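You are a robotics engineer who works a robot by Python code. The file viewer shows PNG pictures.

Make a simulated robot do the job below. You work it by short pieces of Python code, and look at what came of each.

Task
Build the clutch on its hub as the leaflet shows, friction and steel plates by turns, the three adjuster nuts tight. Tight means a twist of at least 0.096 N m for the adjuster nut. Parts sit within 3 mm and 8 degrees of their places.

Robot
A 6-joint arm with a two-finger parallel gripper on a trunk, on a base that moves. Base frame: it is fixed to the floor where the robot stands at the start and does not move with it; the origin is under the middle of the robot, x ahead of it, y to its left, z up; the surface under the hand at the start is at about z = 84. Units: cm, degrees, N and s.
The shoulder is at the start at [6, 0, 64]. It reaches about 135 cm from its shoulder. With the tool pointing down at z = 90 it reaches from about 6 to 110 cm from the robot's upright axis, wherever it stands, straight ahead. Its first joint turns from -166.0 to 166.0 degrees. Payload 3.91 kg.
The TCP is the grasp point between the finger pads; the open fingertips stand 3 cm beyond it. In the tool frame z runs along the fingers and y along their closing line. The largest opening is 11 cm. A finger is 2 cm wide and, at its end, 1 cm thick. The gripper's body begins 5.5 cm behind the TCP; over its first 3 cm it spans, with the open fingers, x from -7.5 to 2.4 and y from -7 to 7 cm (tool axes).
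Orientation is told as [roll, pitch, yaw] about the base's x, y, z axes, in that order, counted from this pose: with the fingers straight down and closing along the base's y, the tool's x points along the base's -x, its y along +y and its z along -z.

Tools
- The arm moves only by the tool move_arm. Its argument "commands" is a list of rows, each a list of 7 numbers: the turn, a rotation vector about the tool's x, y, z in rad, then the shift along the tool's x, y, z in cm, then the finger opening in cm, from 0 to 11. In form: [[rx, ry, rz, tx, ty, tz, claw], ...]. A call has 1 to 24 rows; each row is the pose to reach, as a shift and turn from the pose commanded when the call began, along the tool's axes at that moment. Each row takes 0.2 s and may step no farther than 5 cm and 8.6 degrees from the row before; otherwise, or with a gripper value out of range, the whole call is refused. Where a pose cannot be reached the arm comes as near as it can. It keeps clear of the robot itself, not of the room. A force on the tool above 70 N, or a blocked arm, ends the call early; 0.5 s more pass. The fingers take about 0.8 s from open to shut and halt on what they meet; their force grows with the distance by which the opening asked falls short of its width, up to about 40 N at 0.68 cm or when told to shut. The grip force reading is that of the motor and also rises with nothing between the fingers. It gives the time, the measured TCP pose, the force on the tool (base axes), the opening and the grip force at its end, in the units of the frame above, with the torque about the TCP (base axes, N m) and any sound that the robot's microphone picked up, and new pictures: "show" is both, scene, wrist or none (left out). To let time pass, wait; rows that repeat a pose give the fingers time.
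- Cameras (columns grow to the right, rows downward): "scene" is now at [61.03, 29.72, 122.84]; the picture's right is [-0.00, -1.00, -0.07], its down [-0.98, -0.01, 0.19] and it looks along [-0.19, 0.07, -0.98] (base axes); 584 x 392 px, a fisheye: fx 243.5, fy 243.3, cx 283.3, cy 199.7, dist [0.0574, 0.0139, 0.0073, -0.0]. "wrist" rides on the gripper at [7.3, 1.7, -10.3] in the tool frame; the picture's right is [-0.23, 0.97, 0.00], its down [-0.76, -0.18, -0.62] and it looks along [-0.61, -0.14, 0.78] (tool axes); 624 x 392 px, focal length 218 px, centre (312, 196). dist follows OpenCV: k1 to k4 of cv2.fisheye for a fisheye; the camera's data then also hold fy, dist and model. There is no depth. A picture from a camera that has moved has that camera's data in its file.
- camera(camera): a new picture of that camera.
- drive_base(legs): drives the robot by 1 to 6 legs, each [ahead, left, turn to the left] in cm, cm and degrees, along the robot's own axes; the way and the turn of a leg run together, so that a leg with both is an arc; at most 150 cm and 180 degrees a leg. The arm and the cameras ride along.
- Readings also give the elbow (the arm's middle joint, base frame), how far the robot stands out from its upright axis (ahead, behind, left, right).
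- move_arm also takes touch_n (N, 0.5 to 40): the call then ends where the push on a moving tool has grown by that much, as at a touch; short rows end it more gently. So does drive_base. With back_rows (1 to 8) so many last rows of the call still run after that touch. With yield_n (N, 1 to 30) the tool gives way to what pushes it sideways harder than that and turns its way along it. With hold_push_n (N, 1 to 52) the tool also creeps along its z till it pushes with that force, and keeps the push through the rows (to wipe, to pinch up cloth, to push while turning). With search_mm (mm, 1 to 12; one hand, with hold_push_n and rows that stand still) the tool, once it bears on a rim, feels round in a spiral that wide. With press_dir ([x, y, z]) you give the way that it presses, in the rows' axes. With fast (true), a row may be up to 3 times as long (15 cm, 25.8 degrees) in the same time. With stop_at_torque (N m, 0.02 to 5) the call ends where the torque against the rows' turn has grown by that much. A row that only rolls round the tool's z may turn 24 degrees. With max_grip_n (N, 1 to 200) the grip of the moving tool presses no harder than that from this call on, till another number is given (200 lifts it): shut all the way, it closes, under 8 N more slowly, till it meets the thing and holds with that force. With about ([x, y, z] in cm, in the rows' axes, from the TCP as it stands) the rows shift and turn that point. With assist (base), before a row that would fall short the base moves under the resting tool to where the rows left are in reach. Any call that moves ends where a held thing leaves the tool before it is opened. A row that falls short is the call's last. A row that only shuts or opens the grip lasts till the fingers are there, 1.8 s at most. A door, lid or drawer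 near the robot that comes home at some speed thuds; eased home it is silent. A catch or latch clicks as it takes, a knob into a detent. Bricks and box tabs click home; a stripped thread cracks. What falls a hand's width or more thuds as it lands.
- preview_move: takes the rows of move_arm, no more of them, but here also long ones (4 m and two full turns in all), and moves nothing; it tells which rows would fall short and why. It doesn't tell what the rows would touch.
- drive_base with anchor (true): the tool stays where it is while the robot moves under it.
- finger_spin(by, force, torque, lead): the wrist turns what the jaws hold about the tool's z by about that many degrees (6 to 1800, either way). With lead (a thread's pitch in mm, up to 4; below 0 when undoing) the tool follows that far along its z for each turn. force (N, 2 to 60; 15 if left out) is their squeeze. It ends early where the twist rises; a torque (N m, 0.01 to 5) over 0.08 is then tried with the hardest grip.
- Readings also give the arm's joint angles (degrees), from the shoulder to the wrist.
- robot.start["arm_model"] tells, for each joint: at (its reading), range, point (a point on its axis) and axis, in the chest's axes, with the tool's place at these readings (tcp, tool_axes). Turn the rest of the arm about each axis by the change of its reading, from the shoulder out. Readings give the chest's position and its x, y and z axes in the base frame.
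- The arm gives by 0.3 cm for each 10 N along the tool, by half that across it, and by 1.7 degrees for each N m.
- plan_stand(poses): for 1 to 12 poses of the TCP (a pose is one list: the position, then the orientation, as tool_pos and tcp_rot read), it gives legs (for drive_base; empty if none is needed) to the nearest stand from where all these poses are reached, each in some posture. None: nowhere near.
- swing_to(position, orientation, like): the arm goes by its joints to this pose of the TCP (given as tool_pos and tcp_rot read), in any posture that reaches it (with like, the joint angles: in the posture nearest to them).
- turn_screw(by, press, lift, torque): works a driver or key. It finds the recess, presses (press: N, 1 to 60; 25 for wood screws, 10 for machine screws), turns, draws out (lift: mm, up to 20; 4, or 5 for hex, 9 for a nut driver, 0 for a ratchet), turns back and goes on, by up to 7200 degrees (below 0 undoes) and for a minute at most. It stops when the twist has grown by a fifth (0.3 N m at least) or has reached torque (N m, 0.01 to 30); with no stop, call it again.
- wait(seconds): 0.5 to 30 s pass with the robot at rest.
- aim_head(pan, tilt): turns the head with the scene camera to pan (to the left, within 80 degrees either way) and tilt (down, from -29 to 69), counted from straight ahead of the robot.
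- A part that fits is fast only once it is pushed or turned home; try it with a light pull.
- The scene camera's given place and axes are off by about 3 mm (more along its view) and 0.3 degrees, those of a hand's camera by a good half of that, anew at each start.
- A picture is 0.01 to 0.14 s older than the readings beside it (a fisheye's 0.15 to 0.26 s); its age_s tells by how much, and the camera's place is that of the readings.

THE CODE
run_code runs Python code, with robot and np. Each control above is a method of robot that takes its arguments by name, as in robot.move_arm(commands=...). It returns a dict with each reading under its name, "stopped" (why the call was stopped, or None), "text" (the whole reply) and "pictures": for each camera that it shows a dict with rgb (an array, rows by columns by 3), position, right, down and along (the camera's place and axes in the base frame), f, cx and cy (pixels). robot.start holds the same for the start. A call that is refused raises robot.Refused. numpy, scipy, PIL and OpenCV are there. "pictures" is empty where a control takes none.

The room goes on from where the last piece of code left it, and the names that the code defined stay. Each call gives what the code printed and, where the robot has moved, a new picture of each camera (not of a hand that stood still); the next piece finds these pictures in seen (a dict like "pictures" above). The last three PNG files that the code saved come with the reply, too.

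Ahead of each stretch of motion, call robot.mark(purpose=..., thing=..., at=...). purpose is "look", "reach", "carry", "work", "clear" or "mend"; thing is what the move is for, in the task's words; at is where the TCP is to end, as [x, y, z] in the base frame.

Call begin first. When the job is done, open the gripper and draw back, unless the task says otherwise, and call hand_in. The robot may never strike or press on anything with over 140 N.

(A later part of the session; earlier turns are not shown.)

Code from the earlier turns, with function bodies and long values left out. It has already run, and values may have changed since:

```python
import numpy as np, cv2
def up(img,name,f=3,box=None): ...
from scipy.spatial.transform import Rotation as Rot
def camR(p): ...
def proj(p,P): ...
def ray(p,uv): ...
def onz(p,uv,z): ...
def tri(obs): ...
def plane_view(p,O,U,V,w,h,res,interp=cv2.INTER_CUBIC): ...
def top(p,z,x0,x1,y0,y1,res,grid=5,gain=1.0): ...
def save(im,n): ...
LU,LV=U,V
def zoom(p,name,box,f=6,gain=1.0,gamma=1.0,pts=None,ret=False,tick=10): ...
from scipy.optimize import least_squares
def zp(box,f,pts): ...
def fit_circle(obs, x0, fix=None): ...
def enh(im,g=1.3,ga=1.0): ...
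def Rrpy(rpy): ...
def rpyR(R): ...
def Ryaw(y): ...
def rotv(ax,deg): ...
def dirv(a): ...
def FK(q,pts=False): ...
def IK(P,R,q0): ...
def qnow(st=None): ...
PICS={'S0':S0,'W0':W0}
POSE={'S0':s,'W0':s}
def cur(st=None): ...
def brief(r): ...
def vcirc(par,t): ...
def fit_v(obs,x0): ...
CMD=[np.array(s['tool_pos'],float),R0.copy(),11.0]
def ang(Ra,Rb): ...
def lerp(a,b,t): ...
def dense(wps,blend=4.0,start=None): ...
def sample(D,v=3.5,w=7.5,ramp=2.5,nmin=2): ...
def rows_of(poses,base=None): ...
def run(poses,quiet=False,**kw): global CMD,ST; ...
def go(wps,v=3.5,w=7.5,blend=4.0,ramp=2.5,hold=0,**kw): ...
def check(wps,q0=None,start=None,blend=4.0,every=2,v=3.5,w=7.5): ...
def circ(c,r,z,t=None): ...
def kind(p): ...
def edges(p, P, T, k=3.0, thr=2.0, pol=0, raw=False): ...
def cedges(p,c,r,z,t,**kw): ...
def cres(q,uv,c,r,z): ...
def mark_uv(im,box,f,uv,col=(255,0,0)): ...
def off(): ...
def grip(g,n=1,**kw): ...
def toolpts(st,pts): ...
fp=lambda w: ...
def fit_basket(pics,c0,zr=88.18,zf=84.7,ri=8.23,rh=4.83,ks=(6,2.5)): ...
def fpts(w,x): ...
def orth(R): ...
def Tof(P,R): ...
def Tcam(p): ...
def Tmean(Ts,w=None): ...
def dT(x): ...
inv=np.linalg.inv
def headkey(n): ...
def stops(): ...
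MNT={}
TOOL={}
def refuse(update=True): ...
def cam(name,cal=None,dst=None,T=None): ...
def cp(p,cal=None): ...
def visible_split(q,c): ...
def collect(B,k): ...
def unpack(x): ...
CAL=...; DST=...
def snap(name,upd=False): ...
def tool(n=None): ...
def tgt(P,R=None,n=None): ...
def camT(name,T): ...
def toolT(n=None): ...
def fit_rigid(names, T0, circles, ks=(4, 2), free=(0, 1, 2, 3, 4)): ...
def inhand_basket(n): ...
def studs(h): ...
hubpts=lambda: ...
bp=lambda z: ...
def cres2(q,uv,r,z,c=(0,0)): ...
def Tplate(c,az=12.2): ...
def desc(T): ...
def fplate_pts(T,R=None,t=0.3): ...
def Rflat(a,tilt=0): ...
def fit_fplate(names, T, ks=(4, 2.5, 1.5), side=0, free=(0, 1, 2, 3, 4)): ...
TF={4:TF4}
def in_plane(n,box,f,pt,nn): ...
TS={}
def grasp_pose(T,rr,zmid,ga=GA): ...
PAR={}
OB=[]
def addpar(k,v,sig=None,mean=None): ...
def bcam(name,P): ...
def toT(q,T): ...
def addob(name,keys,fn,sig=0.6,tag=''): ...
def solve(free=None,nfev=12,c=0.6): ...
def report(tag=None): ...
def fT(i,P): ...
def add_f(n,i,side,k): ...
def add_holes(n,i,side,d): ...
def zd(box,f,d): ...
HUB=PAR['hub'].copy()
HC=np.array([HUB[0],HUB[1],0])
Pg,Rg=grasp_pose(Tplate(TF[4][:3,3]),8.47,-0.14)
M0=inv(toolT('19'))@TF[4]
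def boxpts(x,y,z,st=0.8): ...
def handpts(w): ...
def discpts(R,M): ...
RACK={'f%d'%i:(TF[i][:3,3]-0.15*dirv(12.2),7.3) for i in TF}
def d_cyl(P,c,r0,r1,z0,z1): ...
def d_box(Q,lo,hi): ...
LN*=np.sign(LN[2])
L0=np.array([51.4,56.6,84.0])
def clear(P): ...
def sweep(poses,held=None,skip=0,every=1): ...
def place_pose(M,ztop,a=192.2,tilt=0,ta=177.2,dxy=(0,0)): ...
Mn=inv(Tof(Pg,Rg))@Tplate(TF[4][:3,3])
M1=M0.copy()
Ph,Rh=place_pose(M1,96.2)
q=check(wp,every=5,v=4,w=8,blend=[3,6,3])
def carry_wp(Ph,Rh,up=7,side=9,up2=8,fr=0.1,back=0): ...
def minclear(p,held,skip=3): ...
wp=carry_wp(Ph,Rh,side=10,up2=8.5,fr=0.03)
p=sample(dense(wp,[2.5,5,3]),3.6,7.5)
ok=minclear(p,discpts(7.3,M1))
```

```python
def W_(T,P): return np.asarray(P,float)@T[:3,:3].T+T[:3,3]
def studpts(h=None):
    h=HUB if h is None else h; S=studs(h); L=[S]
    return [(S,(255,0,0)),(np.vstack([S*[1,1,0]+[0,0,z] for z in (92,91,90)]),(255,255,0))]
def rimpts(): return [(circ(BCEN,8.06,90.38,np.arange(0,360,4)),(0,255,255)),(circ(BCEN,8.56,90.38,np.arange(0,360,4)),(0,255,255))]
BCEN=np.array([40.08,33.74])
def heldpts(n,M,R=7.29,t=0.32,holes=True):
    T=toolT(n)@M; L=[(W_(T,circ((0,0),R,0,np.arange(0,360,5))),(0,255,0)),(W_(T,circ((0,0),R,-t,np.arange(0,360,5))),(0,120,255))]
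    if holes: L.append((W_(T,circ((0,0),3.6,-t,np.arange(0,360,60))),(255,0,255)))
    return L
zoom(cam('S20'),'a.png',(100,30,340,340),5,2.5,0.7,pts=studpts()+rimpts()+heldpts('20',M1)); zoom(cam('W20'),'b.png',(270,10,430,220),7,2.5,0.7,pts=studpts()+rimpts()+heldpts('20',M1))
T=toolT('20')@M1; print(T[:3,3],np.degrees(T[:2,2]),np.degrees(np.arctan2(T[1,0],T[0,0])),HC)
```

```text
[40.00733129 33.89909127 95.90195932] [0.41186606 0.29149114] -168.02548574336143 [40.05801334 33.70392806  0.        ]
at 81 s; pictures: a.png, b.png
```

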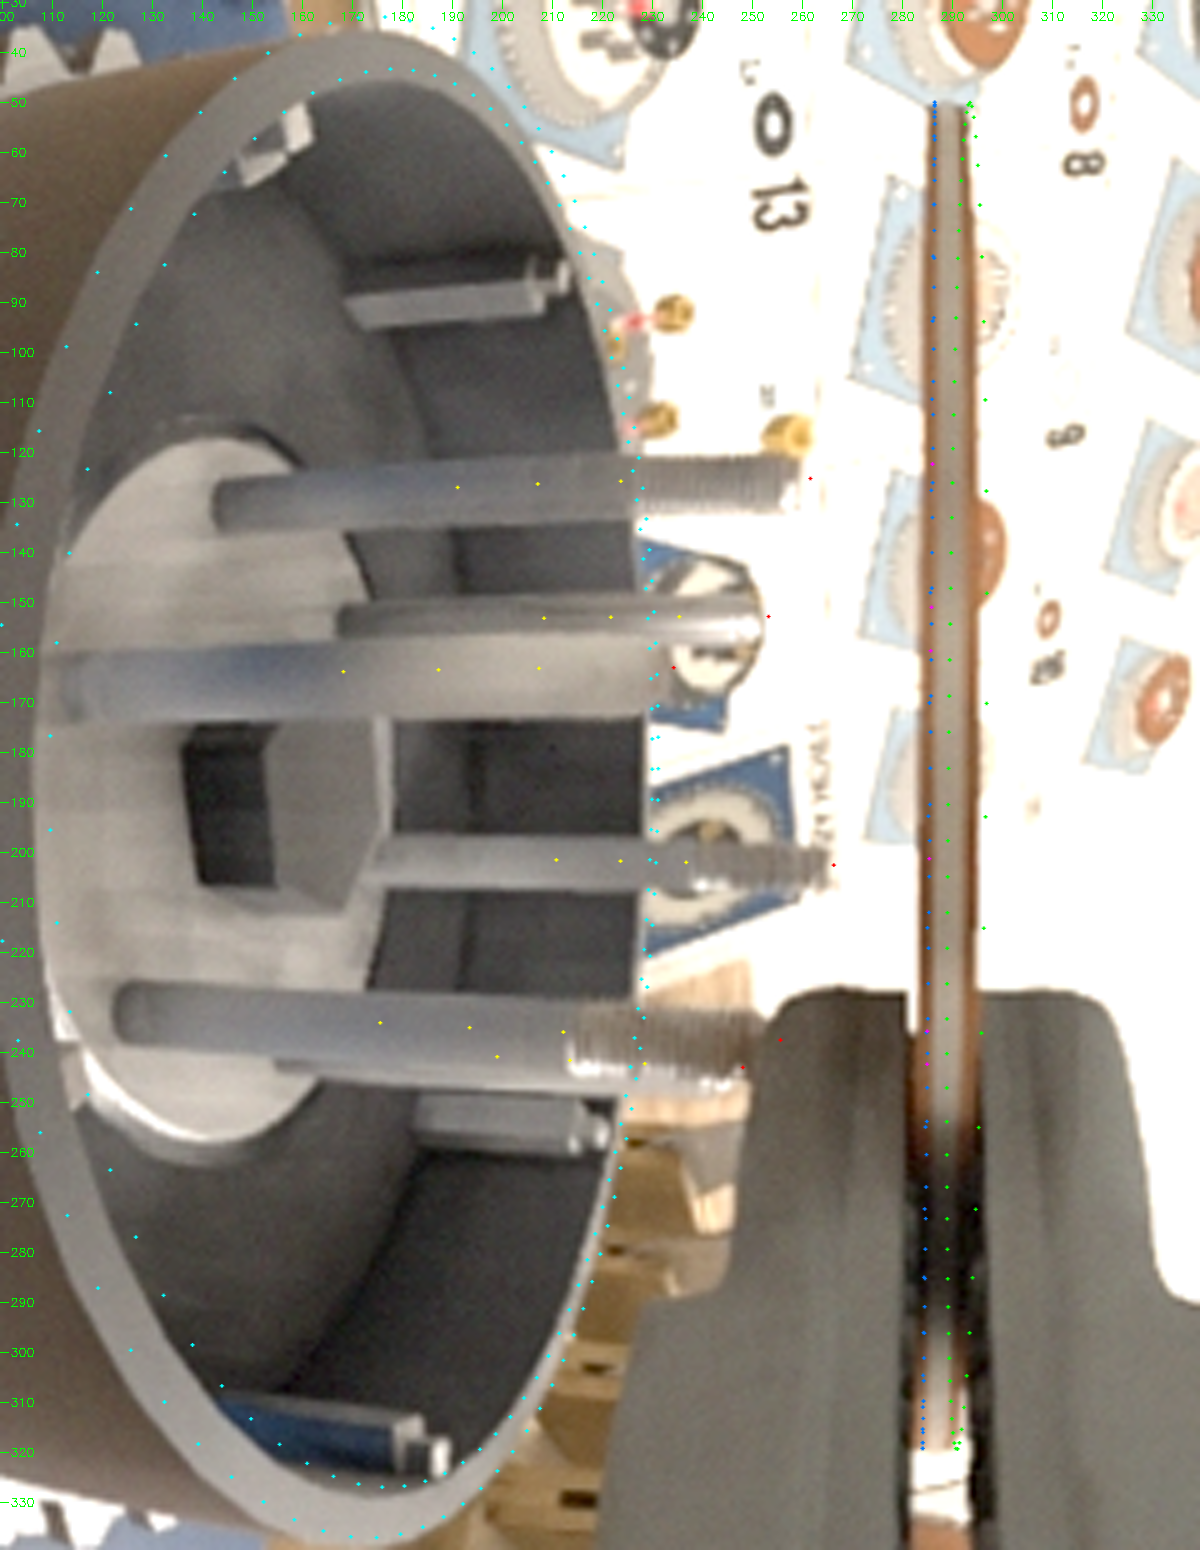

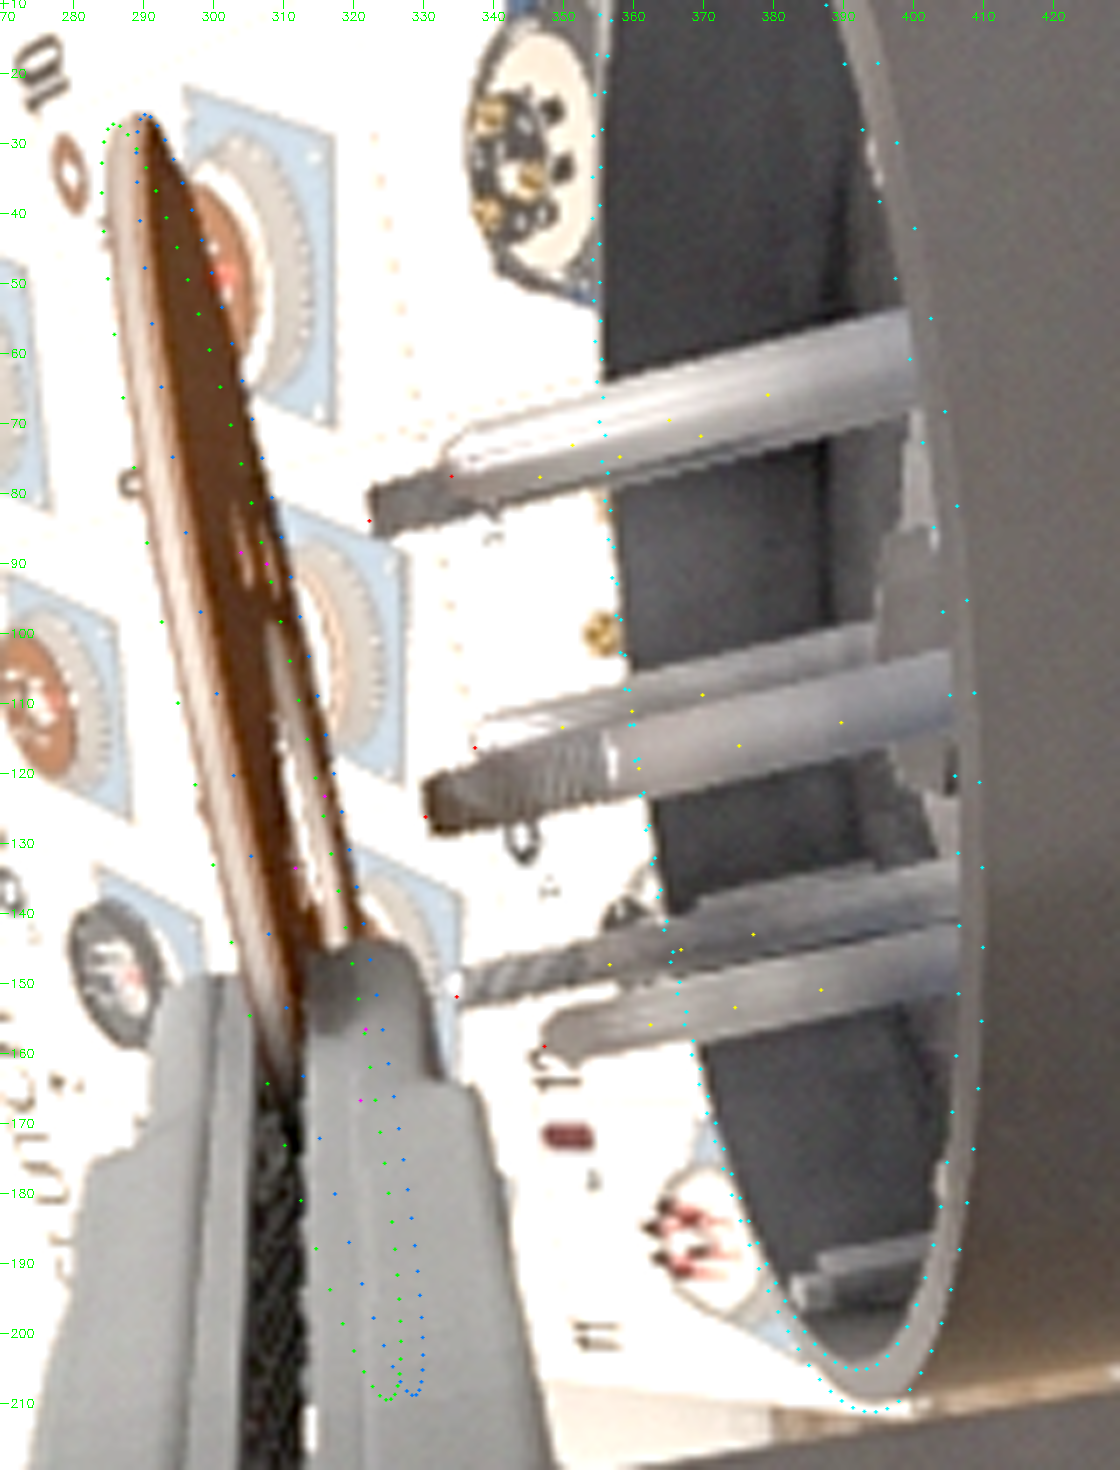

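```python
for n in stops():
    if headkey(n)=='H':
        Tt=Tmean([Tof(*cur(POSE['W'+n])),Tcam(PICS['W'+n])@inv(MNT['W'])]); D=inv(MNT['H'])@inv(Tt)@Tcam(PICS['S'+n])
        print(n,POSE['S'+n]['head pan, tilt'],D[:3,3].round(2),np.degrees(Rot.from_matrix(D[:3,:3]).as_rotvec()).round(2),POSE['S'+n]['grip_width'])
ims=[zoom(PICS[n],'',(235,215,345,300),7,3.0,0.7,ret=True) for n in ('S19','S20')]
save(np.hstack(ims),'a.png')
ims=[zoom(PICS[n],'',(265,135,355,200),8,2.5,0.7,ret=True) for n in ('W19','W20')]
save(np.hstack(ims),'b.png')
```

```text
9 [1.0, 29.8] [-0.   -0.04 -0.  ] [ 0.03  0.   -0.03] 5.97
10 [1.0, 29.8] [-0.02  0.01 -0.04] [-0.03  0.05  0.05] 7.34
11 [1.0, 29.8] [ 0.08 -0.05 -0.05] [ 0.03 -0.03  0.01] 7.34
12 [1.0, 29.8] [ 0.08 -0.05 -0.05] [ 0.02 -0.03  0.01] 7.34
13 [1.0, 29.8] [-0.07  0.04 -0.  ] [-0.03  0.02 -0.02] 7.34
14 [1.0, 29.8] [ 0.04 -0.02 -0.04] [0.01 0.02 0.03] 7.34
15 [1.0, 29.8] [-0.05  0.04  0.03] [-0.02 -0.03 -0.01] 7.34
16 [1.0, 29.8] [0.04 0.07 0.  ] [-0.02  0.01  0.04] 6.7
17 [1.0, 29.8] [-0.01 -0.06  0.07] [ 0.04 -0.01 -0.04] 2.23
18 [1.0, 29.8] [-0.11  0.08  0.09] [-0.03 -0.01 -0.04] 1.94
19 [1.0, 29.8] [-0.08  0.05  0.11] [-0.06  0.05 -0.01] 0.32
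20 [1.0, 29.8] [-0.03  0.01  0.02] [-0.01  0.06  0.04] 0.32
at 81 s; pictures: a.png, b.png
```

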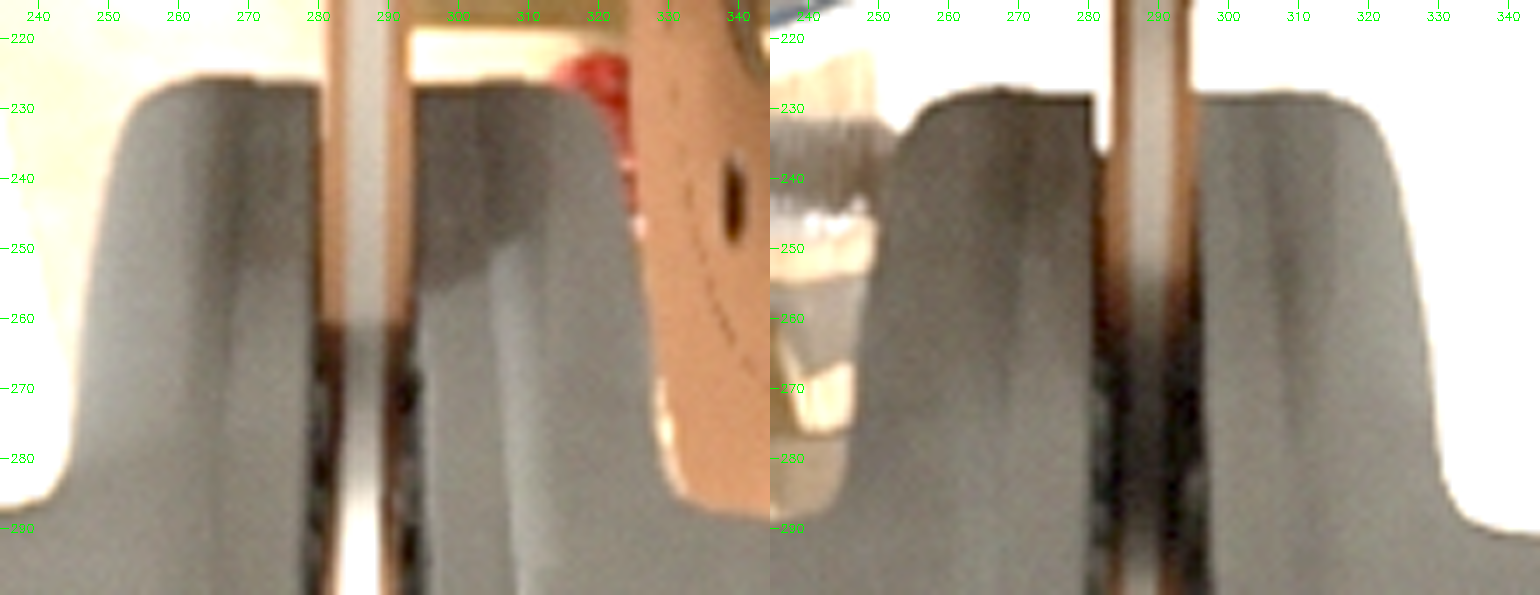

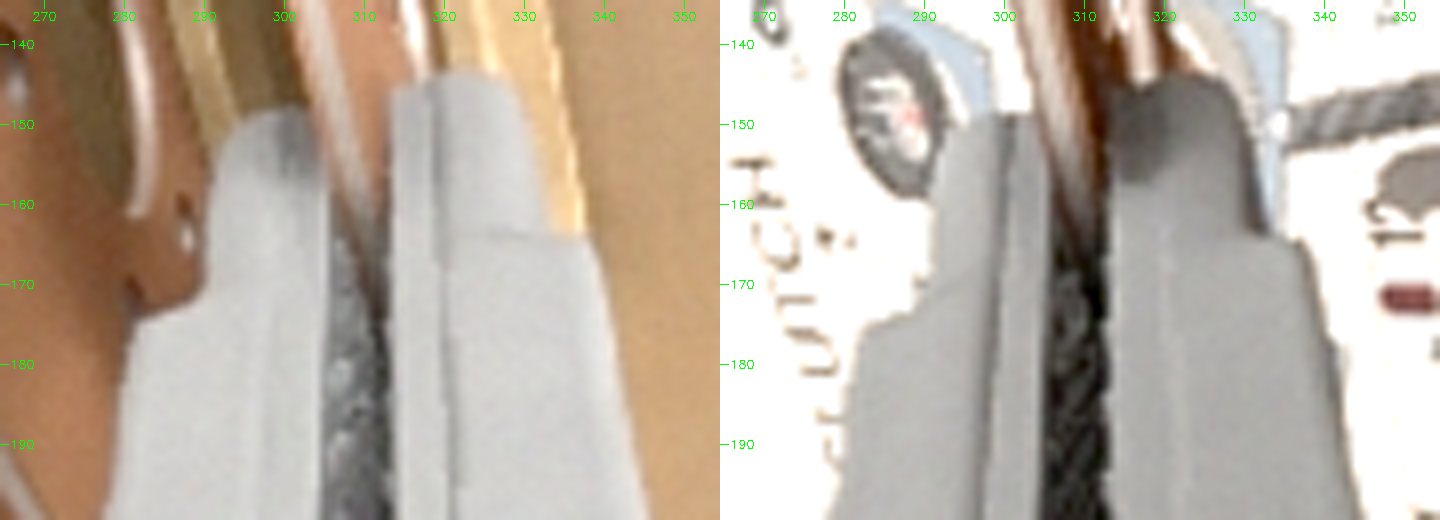

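```python
addpar('calF',np.zeros(6),[.06,.06,.04,.3,.3,.2]); addpar('srad',[0.32]); addpar('rim',[40.08,33.74,90.38,8.06,8.56])
def flat(n): return abs(TOOL[n][2,2])<0.6
_cam0=cam
def cam(name,cal=None,dst=None,T=None):
    if cal is None:
        cal=dict(CAL)
        if flat(name[1:]): cal['H']=cal['H']+PAR['calF']
    return _cam0(name,cal,dst,T)
def bcam(name,P):
    n=name[1:]; cal={'S':P['calS'],'W':P['calW'],'H':P['calS']+P['calH']+(P['calF'] if flat(n) else 0)}
    return cam(name,cal,{n:P['d'+n]})
def addob(name,keys,fn,sig=0.6,tag=''):
    n=name[1:]
    if 'd'+n not in PAR: addpar('d'+n,DST.get(n,np.zeros(6)),[.05]*3+[.06]*3)
    OB.append(dict(name=name,keys=list(keys)+['d'+n]+(['calW'] if name[0]=='W' else ['calS','calH']+(['calF'] if flat(n) else [])),fn=fn,sig=sig,tag=tag))
def drop(tags,n=None): OB[:]=[b for b in OB if not (b['tag'] in tags and (n is None or b['name'][1:]==n))]
def stud_sil(q,h,r,ks,sg,zs):
    S=studs(h)[ks]; d=S[:,:2]-q['position'][:2]; D=np.linalg.norm(d,axis=1,keepdims=True); d/=D
    p=np.stack([-d[:,1],d[:,0]],1)
    return np.c_[S[:,:2]+r*(sg[:,None]*p*np.sqrt(1-(r/D)**2)-d*r/D),zs]
def add_studs(name,k,zlo=87.5,zhi=92.4,mask=None):
    q=cam(name); o=q['position']; h=PAR['hub']; S=studs(h)
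    L=[(j,sg,z) for j in range(6) for sg in (1,-1) for z in np.arange(zlo,min(zhi,91.8 if j%2 else 92.6),0.35)]
    ks,sg,zs=[np.array(a) for a in zip(*L)]; X=stud_sil(q,h,PAR['srad'][0],ks,sg,zs); ok=np.ones(len(X),bool)
    d=X-o; D=np.linalg.norm(d[:,:2],axis=1); u=d[:,:2]/D[:,None]
    for j in range(6):
        v=S[j,:2]-o[:2]; along=u@v; lat=np.abs(u[:,0]*v[1]-u[:,1]*v[0])
        ok&=~((ks!=j)&(((along<D)&(lat<0.32+0.15))|(np.abs(lat-0.32)<0.13)))
    v=PAR['rim'][:2]-o[:2]; b=u@v; disc=b**2-(v@v-8.06**2); t=b-np.sqrt(np.maximum(disc,0)); ok&=(t<0)|(o[2]+d[:,2]*t/D>90.38+0.15)
    uv,f=edges(q,X,np.tile([0,0,1.],(len(X),1)),k=k,thr=2.0); ok&=f
    if mask: ok&=mask(uv)
    ks,sg,zs,uv=ks[ok],sg[ok],zs[ok],uv[ok]
    def fn(q,P):
        X=stud_sil(q,P['hub'],P['srad'][0],ks,sg,zs); a=proj(q,X); t=proj(q,X+[0,0,0.01])-a; t/=np.linalg.norm(t,axis=1,keepdims=True)
        return (uv-a)[:,0]*t[:,1]-(uv-a)[:,1]*t[:,0]
    if len(uv): addob(name,['hub','srad'],fn,tag='studs')
    return uv
def add_rim(name,k,t=np.arange(0,360,4),outer=True):
    q=cam(name); r=PAR['rim']; out=[]
    for j in ((3,4) if outer else (3,)):
        uv=cedges(q,r,r[j],r[2],t,k=k,pol=-1 if j==3 else 0,thr=2.5)
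        if len(uv): addob(name,['rim'],lambda q,P,uv=uv,j=j:cres2(q,uv,P['rim'][j],P['rim'][2],P['rim'][:2]),tag='rim'); out.append(uv)
    return np.vstack(out)
for k in (3.0,1.5,1.2):
    drop(('studs','rim')); U={}
    for n in ('S16','W16'): add_rim(n,k,outer=False)
    U['S20']=np.vstack([add_studs('S20',k),add_rim('S20',k,np.r_[80:300:3])]); U['W20']=add_studs('W20',k)
    sd=solve(); report('studs'); report('rim')
for k in ('calS','calW','calH','calF','hub','rim','srad','d20','bas'): print(k,PAR[k].round(2),sd[k])
HUB=PAR['hub'].copy(); HC=np.array([HUB[0],HUB[1],0]); BCEN=PAR['rim'][:2]
box=(100,30,340,340); save(mark_uv(zoom(cam('S20'),'',box,5,2.0,0.7,pts=studpts()+heldpts('20',M1),ret=True),box,5,U['S20'],(0,255,255)),'a.png')
box=(270,10,430,220); save(mark_uv(zoom(cam('W20'),'',box,7,1.8,0.7,pts=studpts()+heldpts('20',M1),ret=True),box,7,U['W20'],(0,255,255)),'b.png')
```

```text
{('studs', 'S20'): 0.19, ('studs', 'W20'): 0.19}
{('rim', 'S16'): 0.13, ('rim', 'W16'): 0.21, ('rim', 'S20'): 0.19}
{('studs', 'S20'): 0.2, ('studs', 'W20'): 0.14}
{('rim', 'S16'): 0.12, ('rim', 'W16'): 0.21, ('rim', 'S20'): 0.17}
{('studs', 'S20'): 0.2, ('studs', 'W20'): 0.15}
{('rim', 'S16'): 0.12, ('rim', 'W16'): 0.21, ('rim', 'S20'): 0.17}
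calS [ 0.01  0.11 -0.16 -0.22  0.33 -0.05] [0.055 0.042 0.058 0.047 0.046 0.07 ]
calW [-0.1   0.04  0.03 -0.15 -0.22  0.13] [0.055 0.041 0.055 0.052 0.059 0.068]
calH [ 0.01 -0.05 -0.    0.05  0.03  0.01] [0.016 0.022 0.02  0.044 0.042 0.045]
calF [ 0.03 -0.02  0.   -0.14  0.1   0.01] [0.05  0.037 0.024 0.112 0.102 0.098]
hub [40.06 33.67 12.22  3.59 93.24 94.16] [0.053 0.032 0.092 0.009 0.066 0.063]
rim [40.07 33.64 90.35  8.08  8.59] [0.053 0.033 0.07  0.019 0.021]
srad [0.39] [0.003]
d20 [-0.02 -0.02 -0.02 -0.    0.01  0.  ] [0.041 0.044 0.042 0.058 0.057 0.057]
bas [ 8.06 88.73  4.74 85.29 83.94] [0.017 0.066 0.01  0.069 0.071]
at 81 s; pictures: a.png, b.png
```

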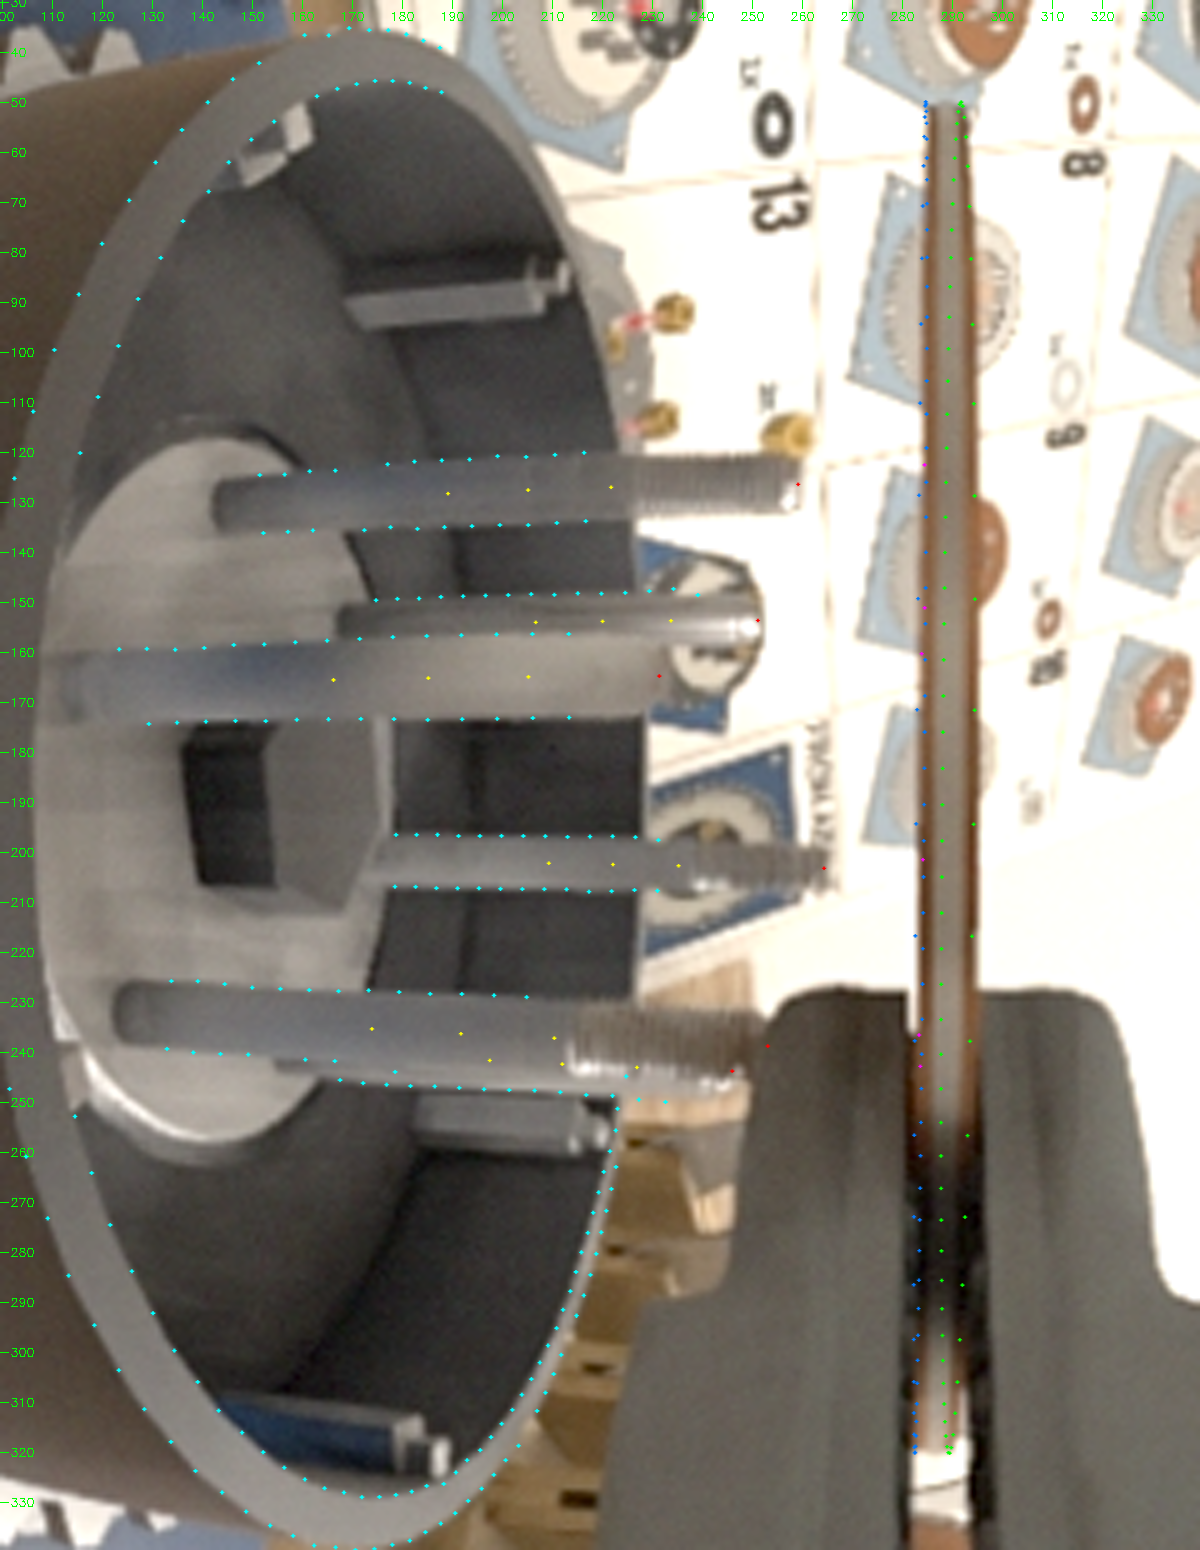

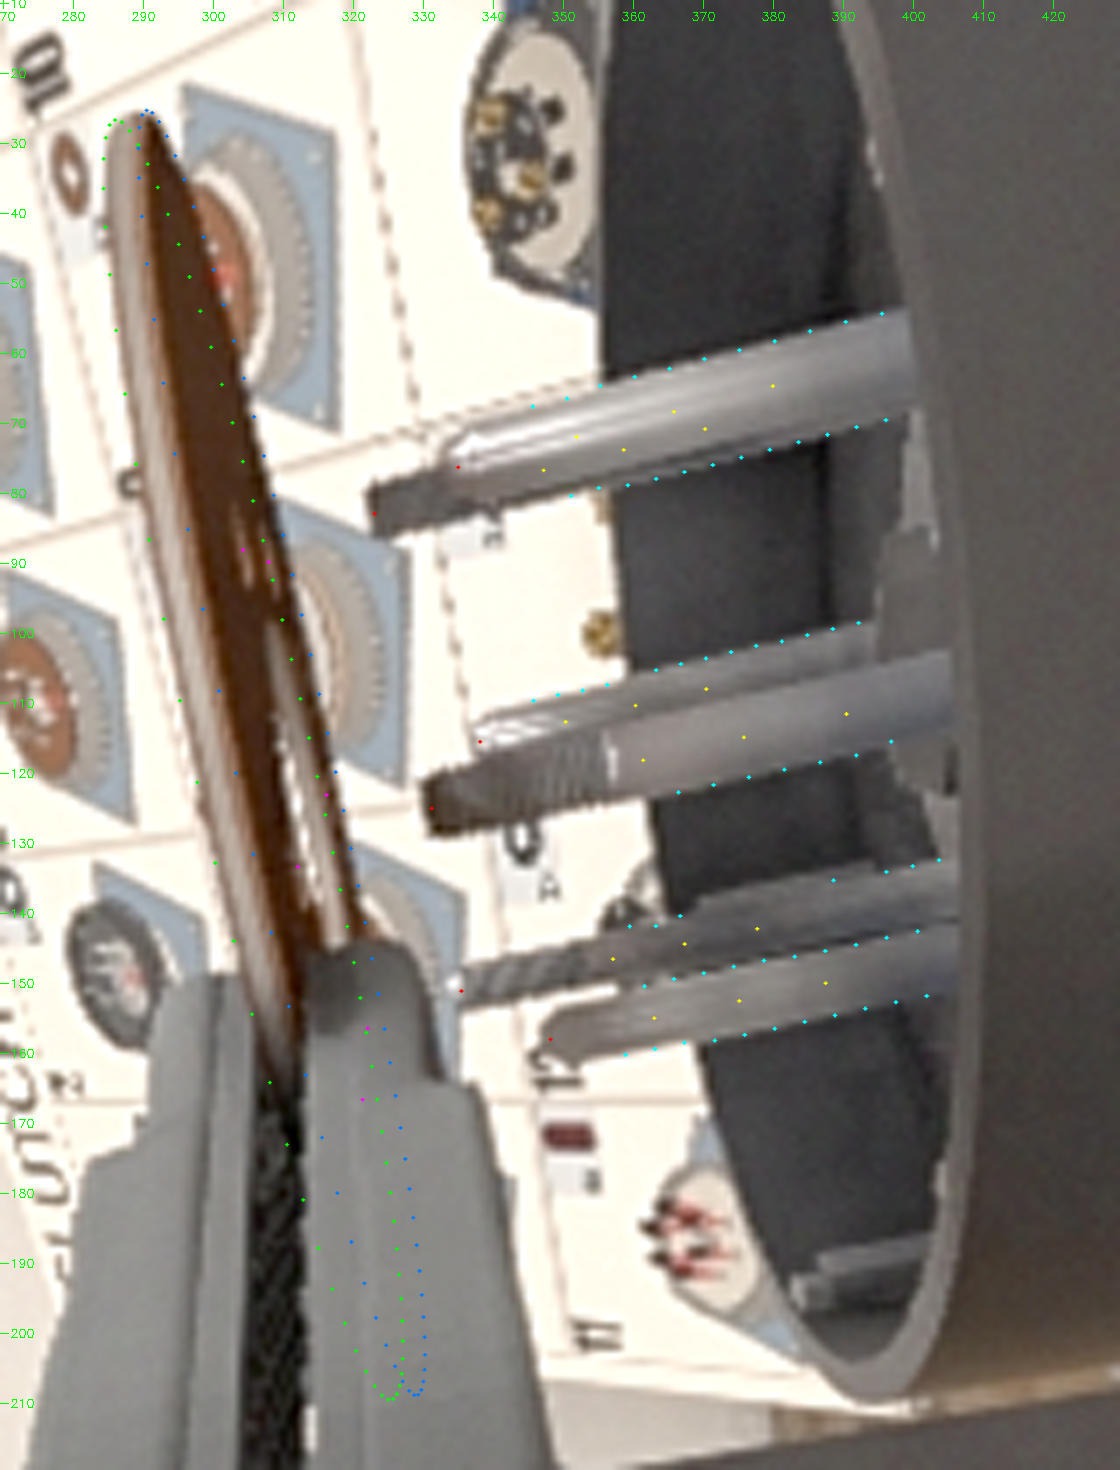

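```python
def locate(n,ks=(3,1.5,1.2),zlo=87.5,zhi=92.4,rimt=np.r_[80:300:3],mask=None):
    for k in ks:
        drop(('studs','rim'),n)
        add_studs('S'+n,k,zlo,zhi,mask); add_rim('S'+n,k,rimt); add_studs('W'+n,k,zlo,zhi,mask)
        sd=solve(free=['d'+n])
    r=np.concatenate([b['fn'](bcam(b['name'],PAR),PAR) for b in OB if b['name'][1:]==n])
    print('locate',n,PAR['d'+n].round(2),'med',np.median(abs(r)).round(2),len(r))
def tangent_pts(q,R,z):
    o=q['position']; D=np.hypot(o[0],o[1]); a=np.degrees(np.arctan2(o[1],o[0])); b=np.degrees(np.arccos(R/D))
    return circ((0,0),R,z,[a-b,a+b])
def fit_held(n,M,R=7.29,t=0.32,k=2.5,use=((0,1),(0,1)),show=False):
    # in-plane place of the held plate from the ends of its outline
    obs=[]
    for cn,us in zip('SW',use):
        q=camT(cn+n,toolT(n)@M); X=tangent_pts(q,R,-t/2)
        for j in us:
            if cn=='W' and proj(q,X[j])[1]>140: continue
            uv,ok=edges(q,X[j][None]+np.array([[0,0,d] for d in (-0.03,0,0.03)]),np.tile([0,0,1.],(3,1)),k=k,thr=1.5)
            if ok.sum()>1: obs.append((cn,j,uv[ok].mean(0)))
    def f(x):
        Mx=M@dT([x[0],x[1],0,0,0,0]); r=[]
        for cn,j,uv in obs:
            q=camT(cn+n,toolT(n)@Mx); X=tangent_pts(q,R,-t/2)[j]; a=proj(q,X); tt=proj(q,X+[0,0,0.01])-a; tt/=np.linalg.norm(tt)
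            r.append((uv-a)[0]*tt[1]-(uv-a)[1]*tt[0])
        return np.r_[np.array(r)/0.4,x/0.15]
    r=least_squares(f,[0,0]); print('held shift',r.x.round(3),'res',(r.fun[:-2]*0.4).round(2),[(c,j) for c,j,_ in obs],'before',(f(np.zeros(2))[:-2]*0.4).round(2))
    return M@dT([r.x[0],r.x[1],0,0,0,0])
def rel(n,M):
    T=toolT(n)@M; print('plate-hub',(T[:2,3]-HC[:2]).round(3),'ztop %.2f'%T[2,3],'tilt',np.degrees(T[:2,2]).round(2),'turn %.2f'%((np.degrees(np.arctan2(T[1,0],T[0,0]))-HUB[2]+30)%60-30)); return T
M1=fit_held('20',M1); rel('20',M1)
Pt,Rt=place_pose(M1,94.8,180+HUB[2]); P,R=tgt(Pt,Rt)
go([(P,R)],v=0.7,ramp=1.5,hold=1); snap('21'); locate('21'); M1b=fit_held('21',M1); rel('21',M1)
```

```text
held shift [0.008 0.007] res [ 0.08  0.01 -0.1 ] [('S', 0), ('S', 1), ('W', 1)] before [-0.11 -0.2  -0.27]
plate-hub [-0.07   0.238] ztop 95.92 tilt [0.41 0.29] turn -0.25
t 82.5 pos [31.6, 34.1, 94.52] rot [-90.2, 0.1, 87.4] F [0.2, 1.0, -1.4] T [0.01, 0.06, -0.03] w 0.32 gf 39.9 q [-81.7, -16.3, 0.0, 141.2, -93.5, 85.5, 35.0]  
  >> joints allow a turn about the tool's z of: [130.0, -200.0]
locate 21 [ 0.09 -0.09  0.02 -0.08 -0.03 -0.  ] med 0.25 303
held shift [-0.001  0.   ] res [ 0.06  0.01 -0.08] [('S', 0), ('S', 1), ('W', 1)] before [ 0.06  0.02 -0.08]
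plate-hub [ 0.029 -0.135] ztop 94.87 tilt [-0.16  0.14] turn 0.18
at 83 s; pictures: scene, wrist
```

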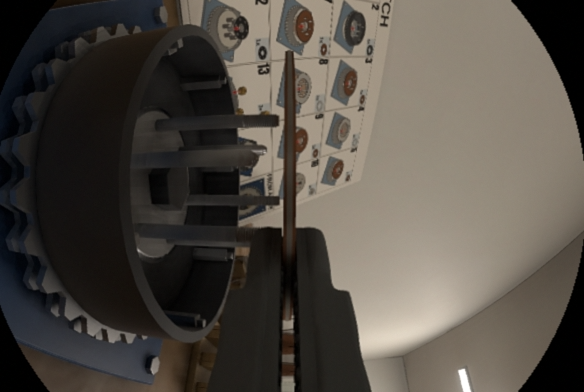

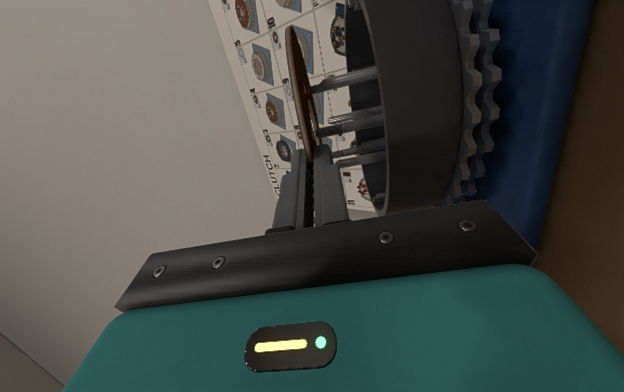

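```python
print(CMD[0]-tool()[0],np.degrees(Rot.from_matrix(CMD[1]@tool()[1].T).as_rotvec()))
d=np.array([-0.03,0.13,0]); P0=CMD[0]+d
r=run([(P0+[0,0,-z],CMD[1],0) for z in (0.05,0.15,0.3,0.5,0.7,0.95,1.2,1.2)],touch_n=2.5); snap('22'); locate('22',zhi=91.8); M1b=fit_held('22',M1); rel('22',M1b)
```

```text
[ 0.03647777 -0.08482941  0.17632008] [ 0.43040169 -0.24712045  0.05173757]
t 84.5 pos [31.77, 34.35, 93.68] rot [-90.3, 0.1, 87.3] F [-0.7, -0.2, -1.3] T [0.03, 0.09, -0.1] w 0.32 gf 40.4 q [-81.6, -15.3, 0.0, 141.7, -93.6, 85.7, 36.6]  
  >> joints allow a turn about the tool's z of: [130.0, -210.0]
locate 22 [ 0.08  0.08 -0.02 -0.04  0.03 -0.1 ] med 0.28 237
held shift [-0.002 -0.002] res [ 0.21  0.02 -0.26] [('S', 0), ('S', 1), ('W', 1)] before [ 0.26  0.07 -0.21]
plate-hub [0.106 0.064] ztop 93.79 tilt [-0.24  0.18] turn 0.01
at 85 s; pictures: scene, wrist
```

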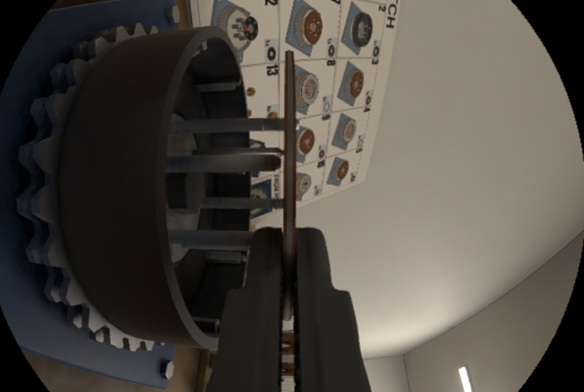

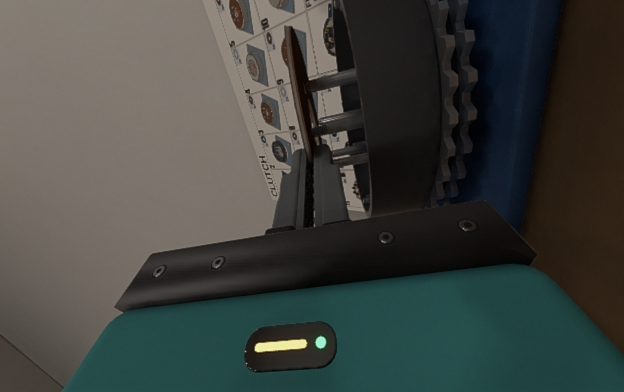

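```python
P0=CMD[0]+[-0.07,-0.04,0]; dz=tool()[0][2]-92.55; print(dz)
r=run([(P0+[0,0,-dz*z],CMD[1],0) for z in (0.2,0.5,0.8,1.0)],touch_n=4)
if not r['stopped']:
    robot.mark(purpose='clear',thing='friction plate',at=(CMD[0]+4*dirv(177.2)).round(1).tolist())
    P0=CMD[0].copy()
    run([(P0,CMD[1],1.0)]+[(P0+d*dirv(177.2)+[0,0,z],CMD[1],1.0) for d,z in ((0.5,0),(1.6,0),(3.0,0.1),(4.0,1.0),(4.5,3.0),(4.5,5.0),(4.5,6.0))])
snap('23')
```

```text
1.0416172510723243
t 86.0 pos [31.66, 34.32, 92.79] rot [-90.2, 0.1, 87.2] F [0.4, -1.9, -2.0] T [0.04, 0.22, -0.08] w 0.32 gf 40.2 q [-81.9, -14.8, 0.0, 142.3, -93.5, 85.9, 37.6] STOP stopped in row 4: the force on the tool changed by as much as was asked; the commanded pose now lies on the row's line, as far along as the tool got
  >> joints allow a turn about the tool's z of: [130.0, -210.0]
  >> stopped in row 4: the force on the tool changed by as much as was asked; the commanded pose now lies on the row's line, as far along as the tool got
at 86 s; pictures: scene, wrist
```

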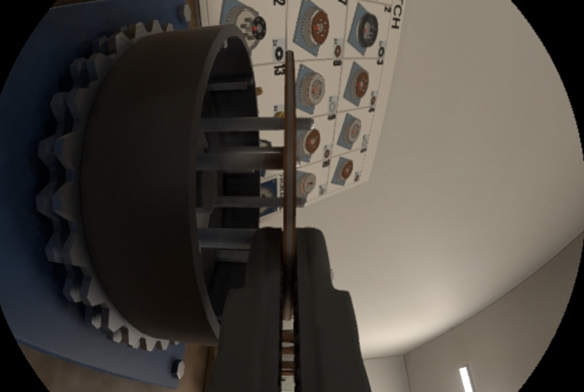

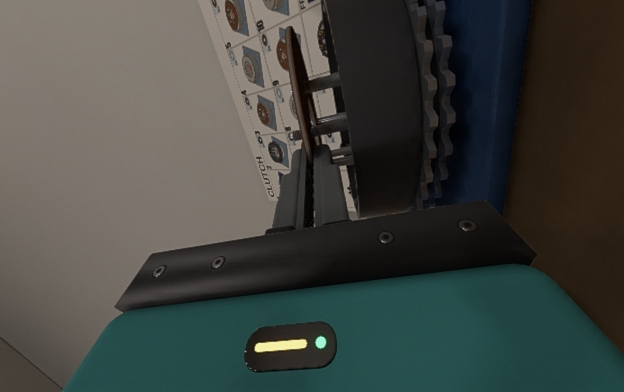

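```python
locate('23',zhi=91.8); M1b=fit_held('23',M1); rel('23',M1b)
zoom(cam('S23'),'a.png',(200,90,360,300),6,2.2,0.7,pts=studpts()[:1]); zoom(cam('W23'),'b.png',(270,50,380,200),8,2.0,0.7,pts=studpts()[:1])
```

```text
locate 23 [ 0.1   0.06 -0.05 -0.05 -0.01 -0.08] med 0.25 176
held shift [-0.002 -0.005] res [ 0.17  0.02 -0.2 ] [('S', 0), ('S', 1), ('W', 1)] before [ 0.28  0.08 -0.1 ]
plate-hub [-0.046  0.057] ztop 92.96 tilt [-0.14  0.2 ] turn -0.03
at 86 s; pictures: a.png, b.png
```

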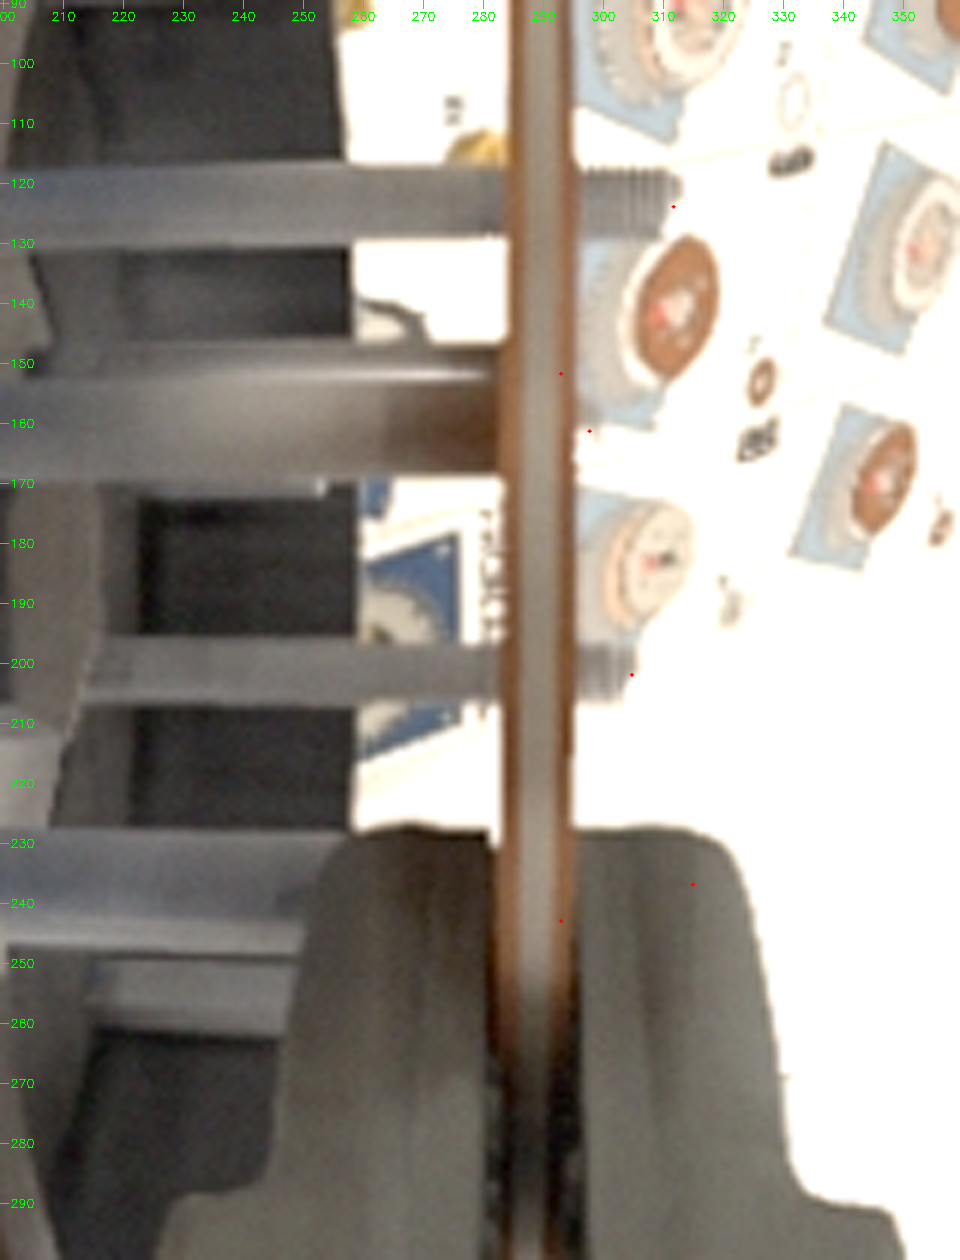

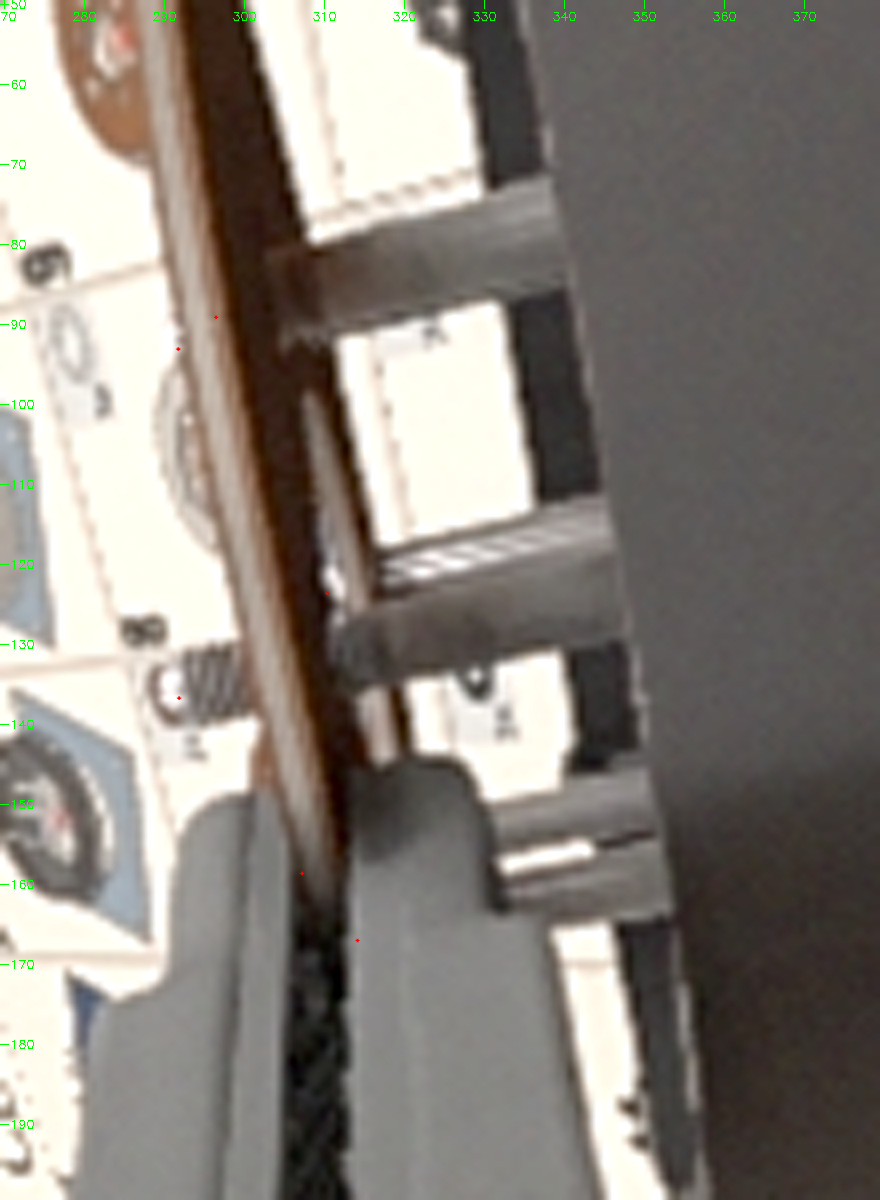

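```python
robot.mark(purpose='clear',thing='friction plate',at=(CMD[0]+4.5*dirv(177.2)+[0,0,6]).round(1).tolist())
P0=CMD[0]+[0.02,-0.04,-0.22]
run([(P0,CMD[1],0),(P0,CMD[1],1.0)]+[(P0+d*dirv(177.2)+[0,0,z],CMD[1],1.0) for d,z in ((0.5,0),(1.6,0),(3.0,0.1),(4.0,1.0),(4.5,3.0),(4.5,5.2),(4.5,6.4))])
snap('24')
```

```text
t 88.4 pos [26.99, 34.33, 98.99] rot [-90.0, 0.2, 87.2] F [0.1, 0.0, 0.2] T [0.0, 0.0, 0.01] w 1.0 gf 0.0 q [-89.2, -18.9, 0.0, 137.9, -89.2, 91.8, 29.0]  
  >> joints allow a turn about the tool's z of: [140.0, -200.0]
at 88 s; pictures: scene, wrist
```

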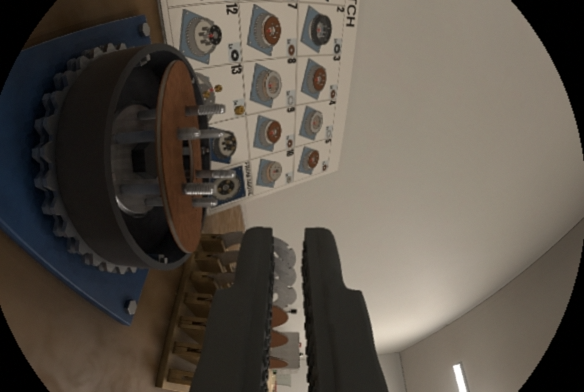

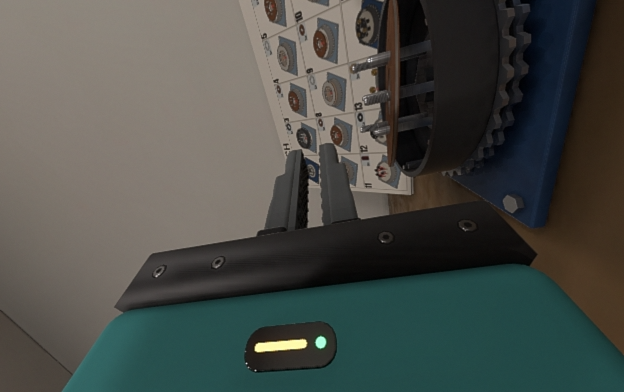

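```python
def tiltT(z,tl,az): return Tof(HC+[0,0,z],rotv(dirv(az+90),-tl)@rotv([0,0,1],192.2))
T=tiltT(91.2,10,177)
def fit_disc(names,T,R,t,ks=(5,3,1.5),tt=np.arange(0,360,4),free=(2,3,4),rb=None):
    for k in ks:
        E=[]
        for n in names:
            q=camT(n,T); z=0 if q['position'][2]>-t/2 else -t
            E.append((n,R,z,cedges(q,(0,0),R,z,tt,k=k,thr=2.5)))
            if rb: E.append((n,rb,z,cedges(q,(0,0),rb,z,np.arange(0,360,8),k=k,thr=2.5)))
        E=[e for e in E if len(e[3])]
        def full(x): y=np.zeros(6); y[list(free)]=x; return y
        def f(x):
            Tx=T@dT(full(x)); cs={n:camT(n,Tx) for n in names}
            return np.concatenate([cres2(cs[n],uv,r,z) for n,r,z,uv in E])
        r=least_squares(f,np.zeros(len(free)),loss='cauchy',f_scale=0.3*k); T=T@dT(full(r.x))
    n_=T[:3,2]; print('centre',(T[:3,3]-HC).round(2),'tilt %.1f'%np.degrees(np.arccos(n_[2])),'high side at %.0f'%(np.degrees(np.arctan2(-n_[1],-n_[0]))%360),'res',np.median(abs(r.fun)).round(2))
    return T
T=fit_disc(['S24'],T,7.29,0.32)
dp=lambda T,R=7.29,t=0.32:[(W_(T,circ((0,0),R,0,np.arange(0,360,5))),(0,255,0)),(W_(T,circ((0,0),R,-t,np.arange(0,360,5))),(0,120,255))]
zoom(cam('S24'),'a.png',(90,30,260,280),6,2.2,0.7,pts=dp(T)); zoom(cam('W24'),'b.png',(330,0,450,190),7,2.0,0.7,pts=dp(T)); Tw=T
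```

```text
centre [ 2.000e-02 -0.000e+00  9.131e+01] tilt 10.9 high side at 168 res 0.46
at 88 s; pictures: a.png, b.png
```

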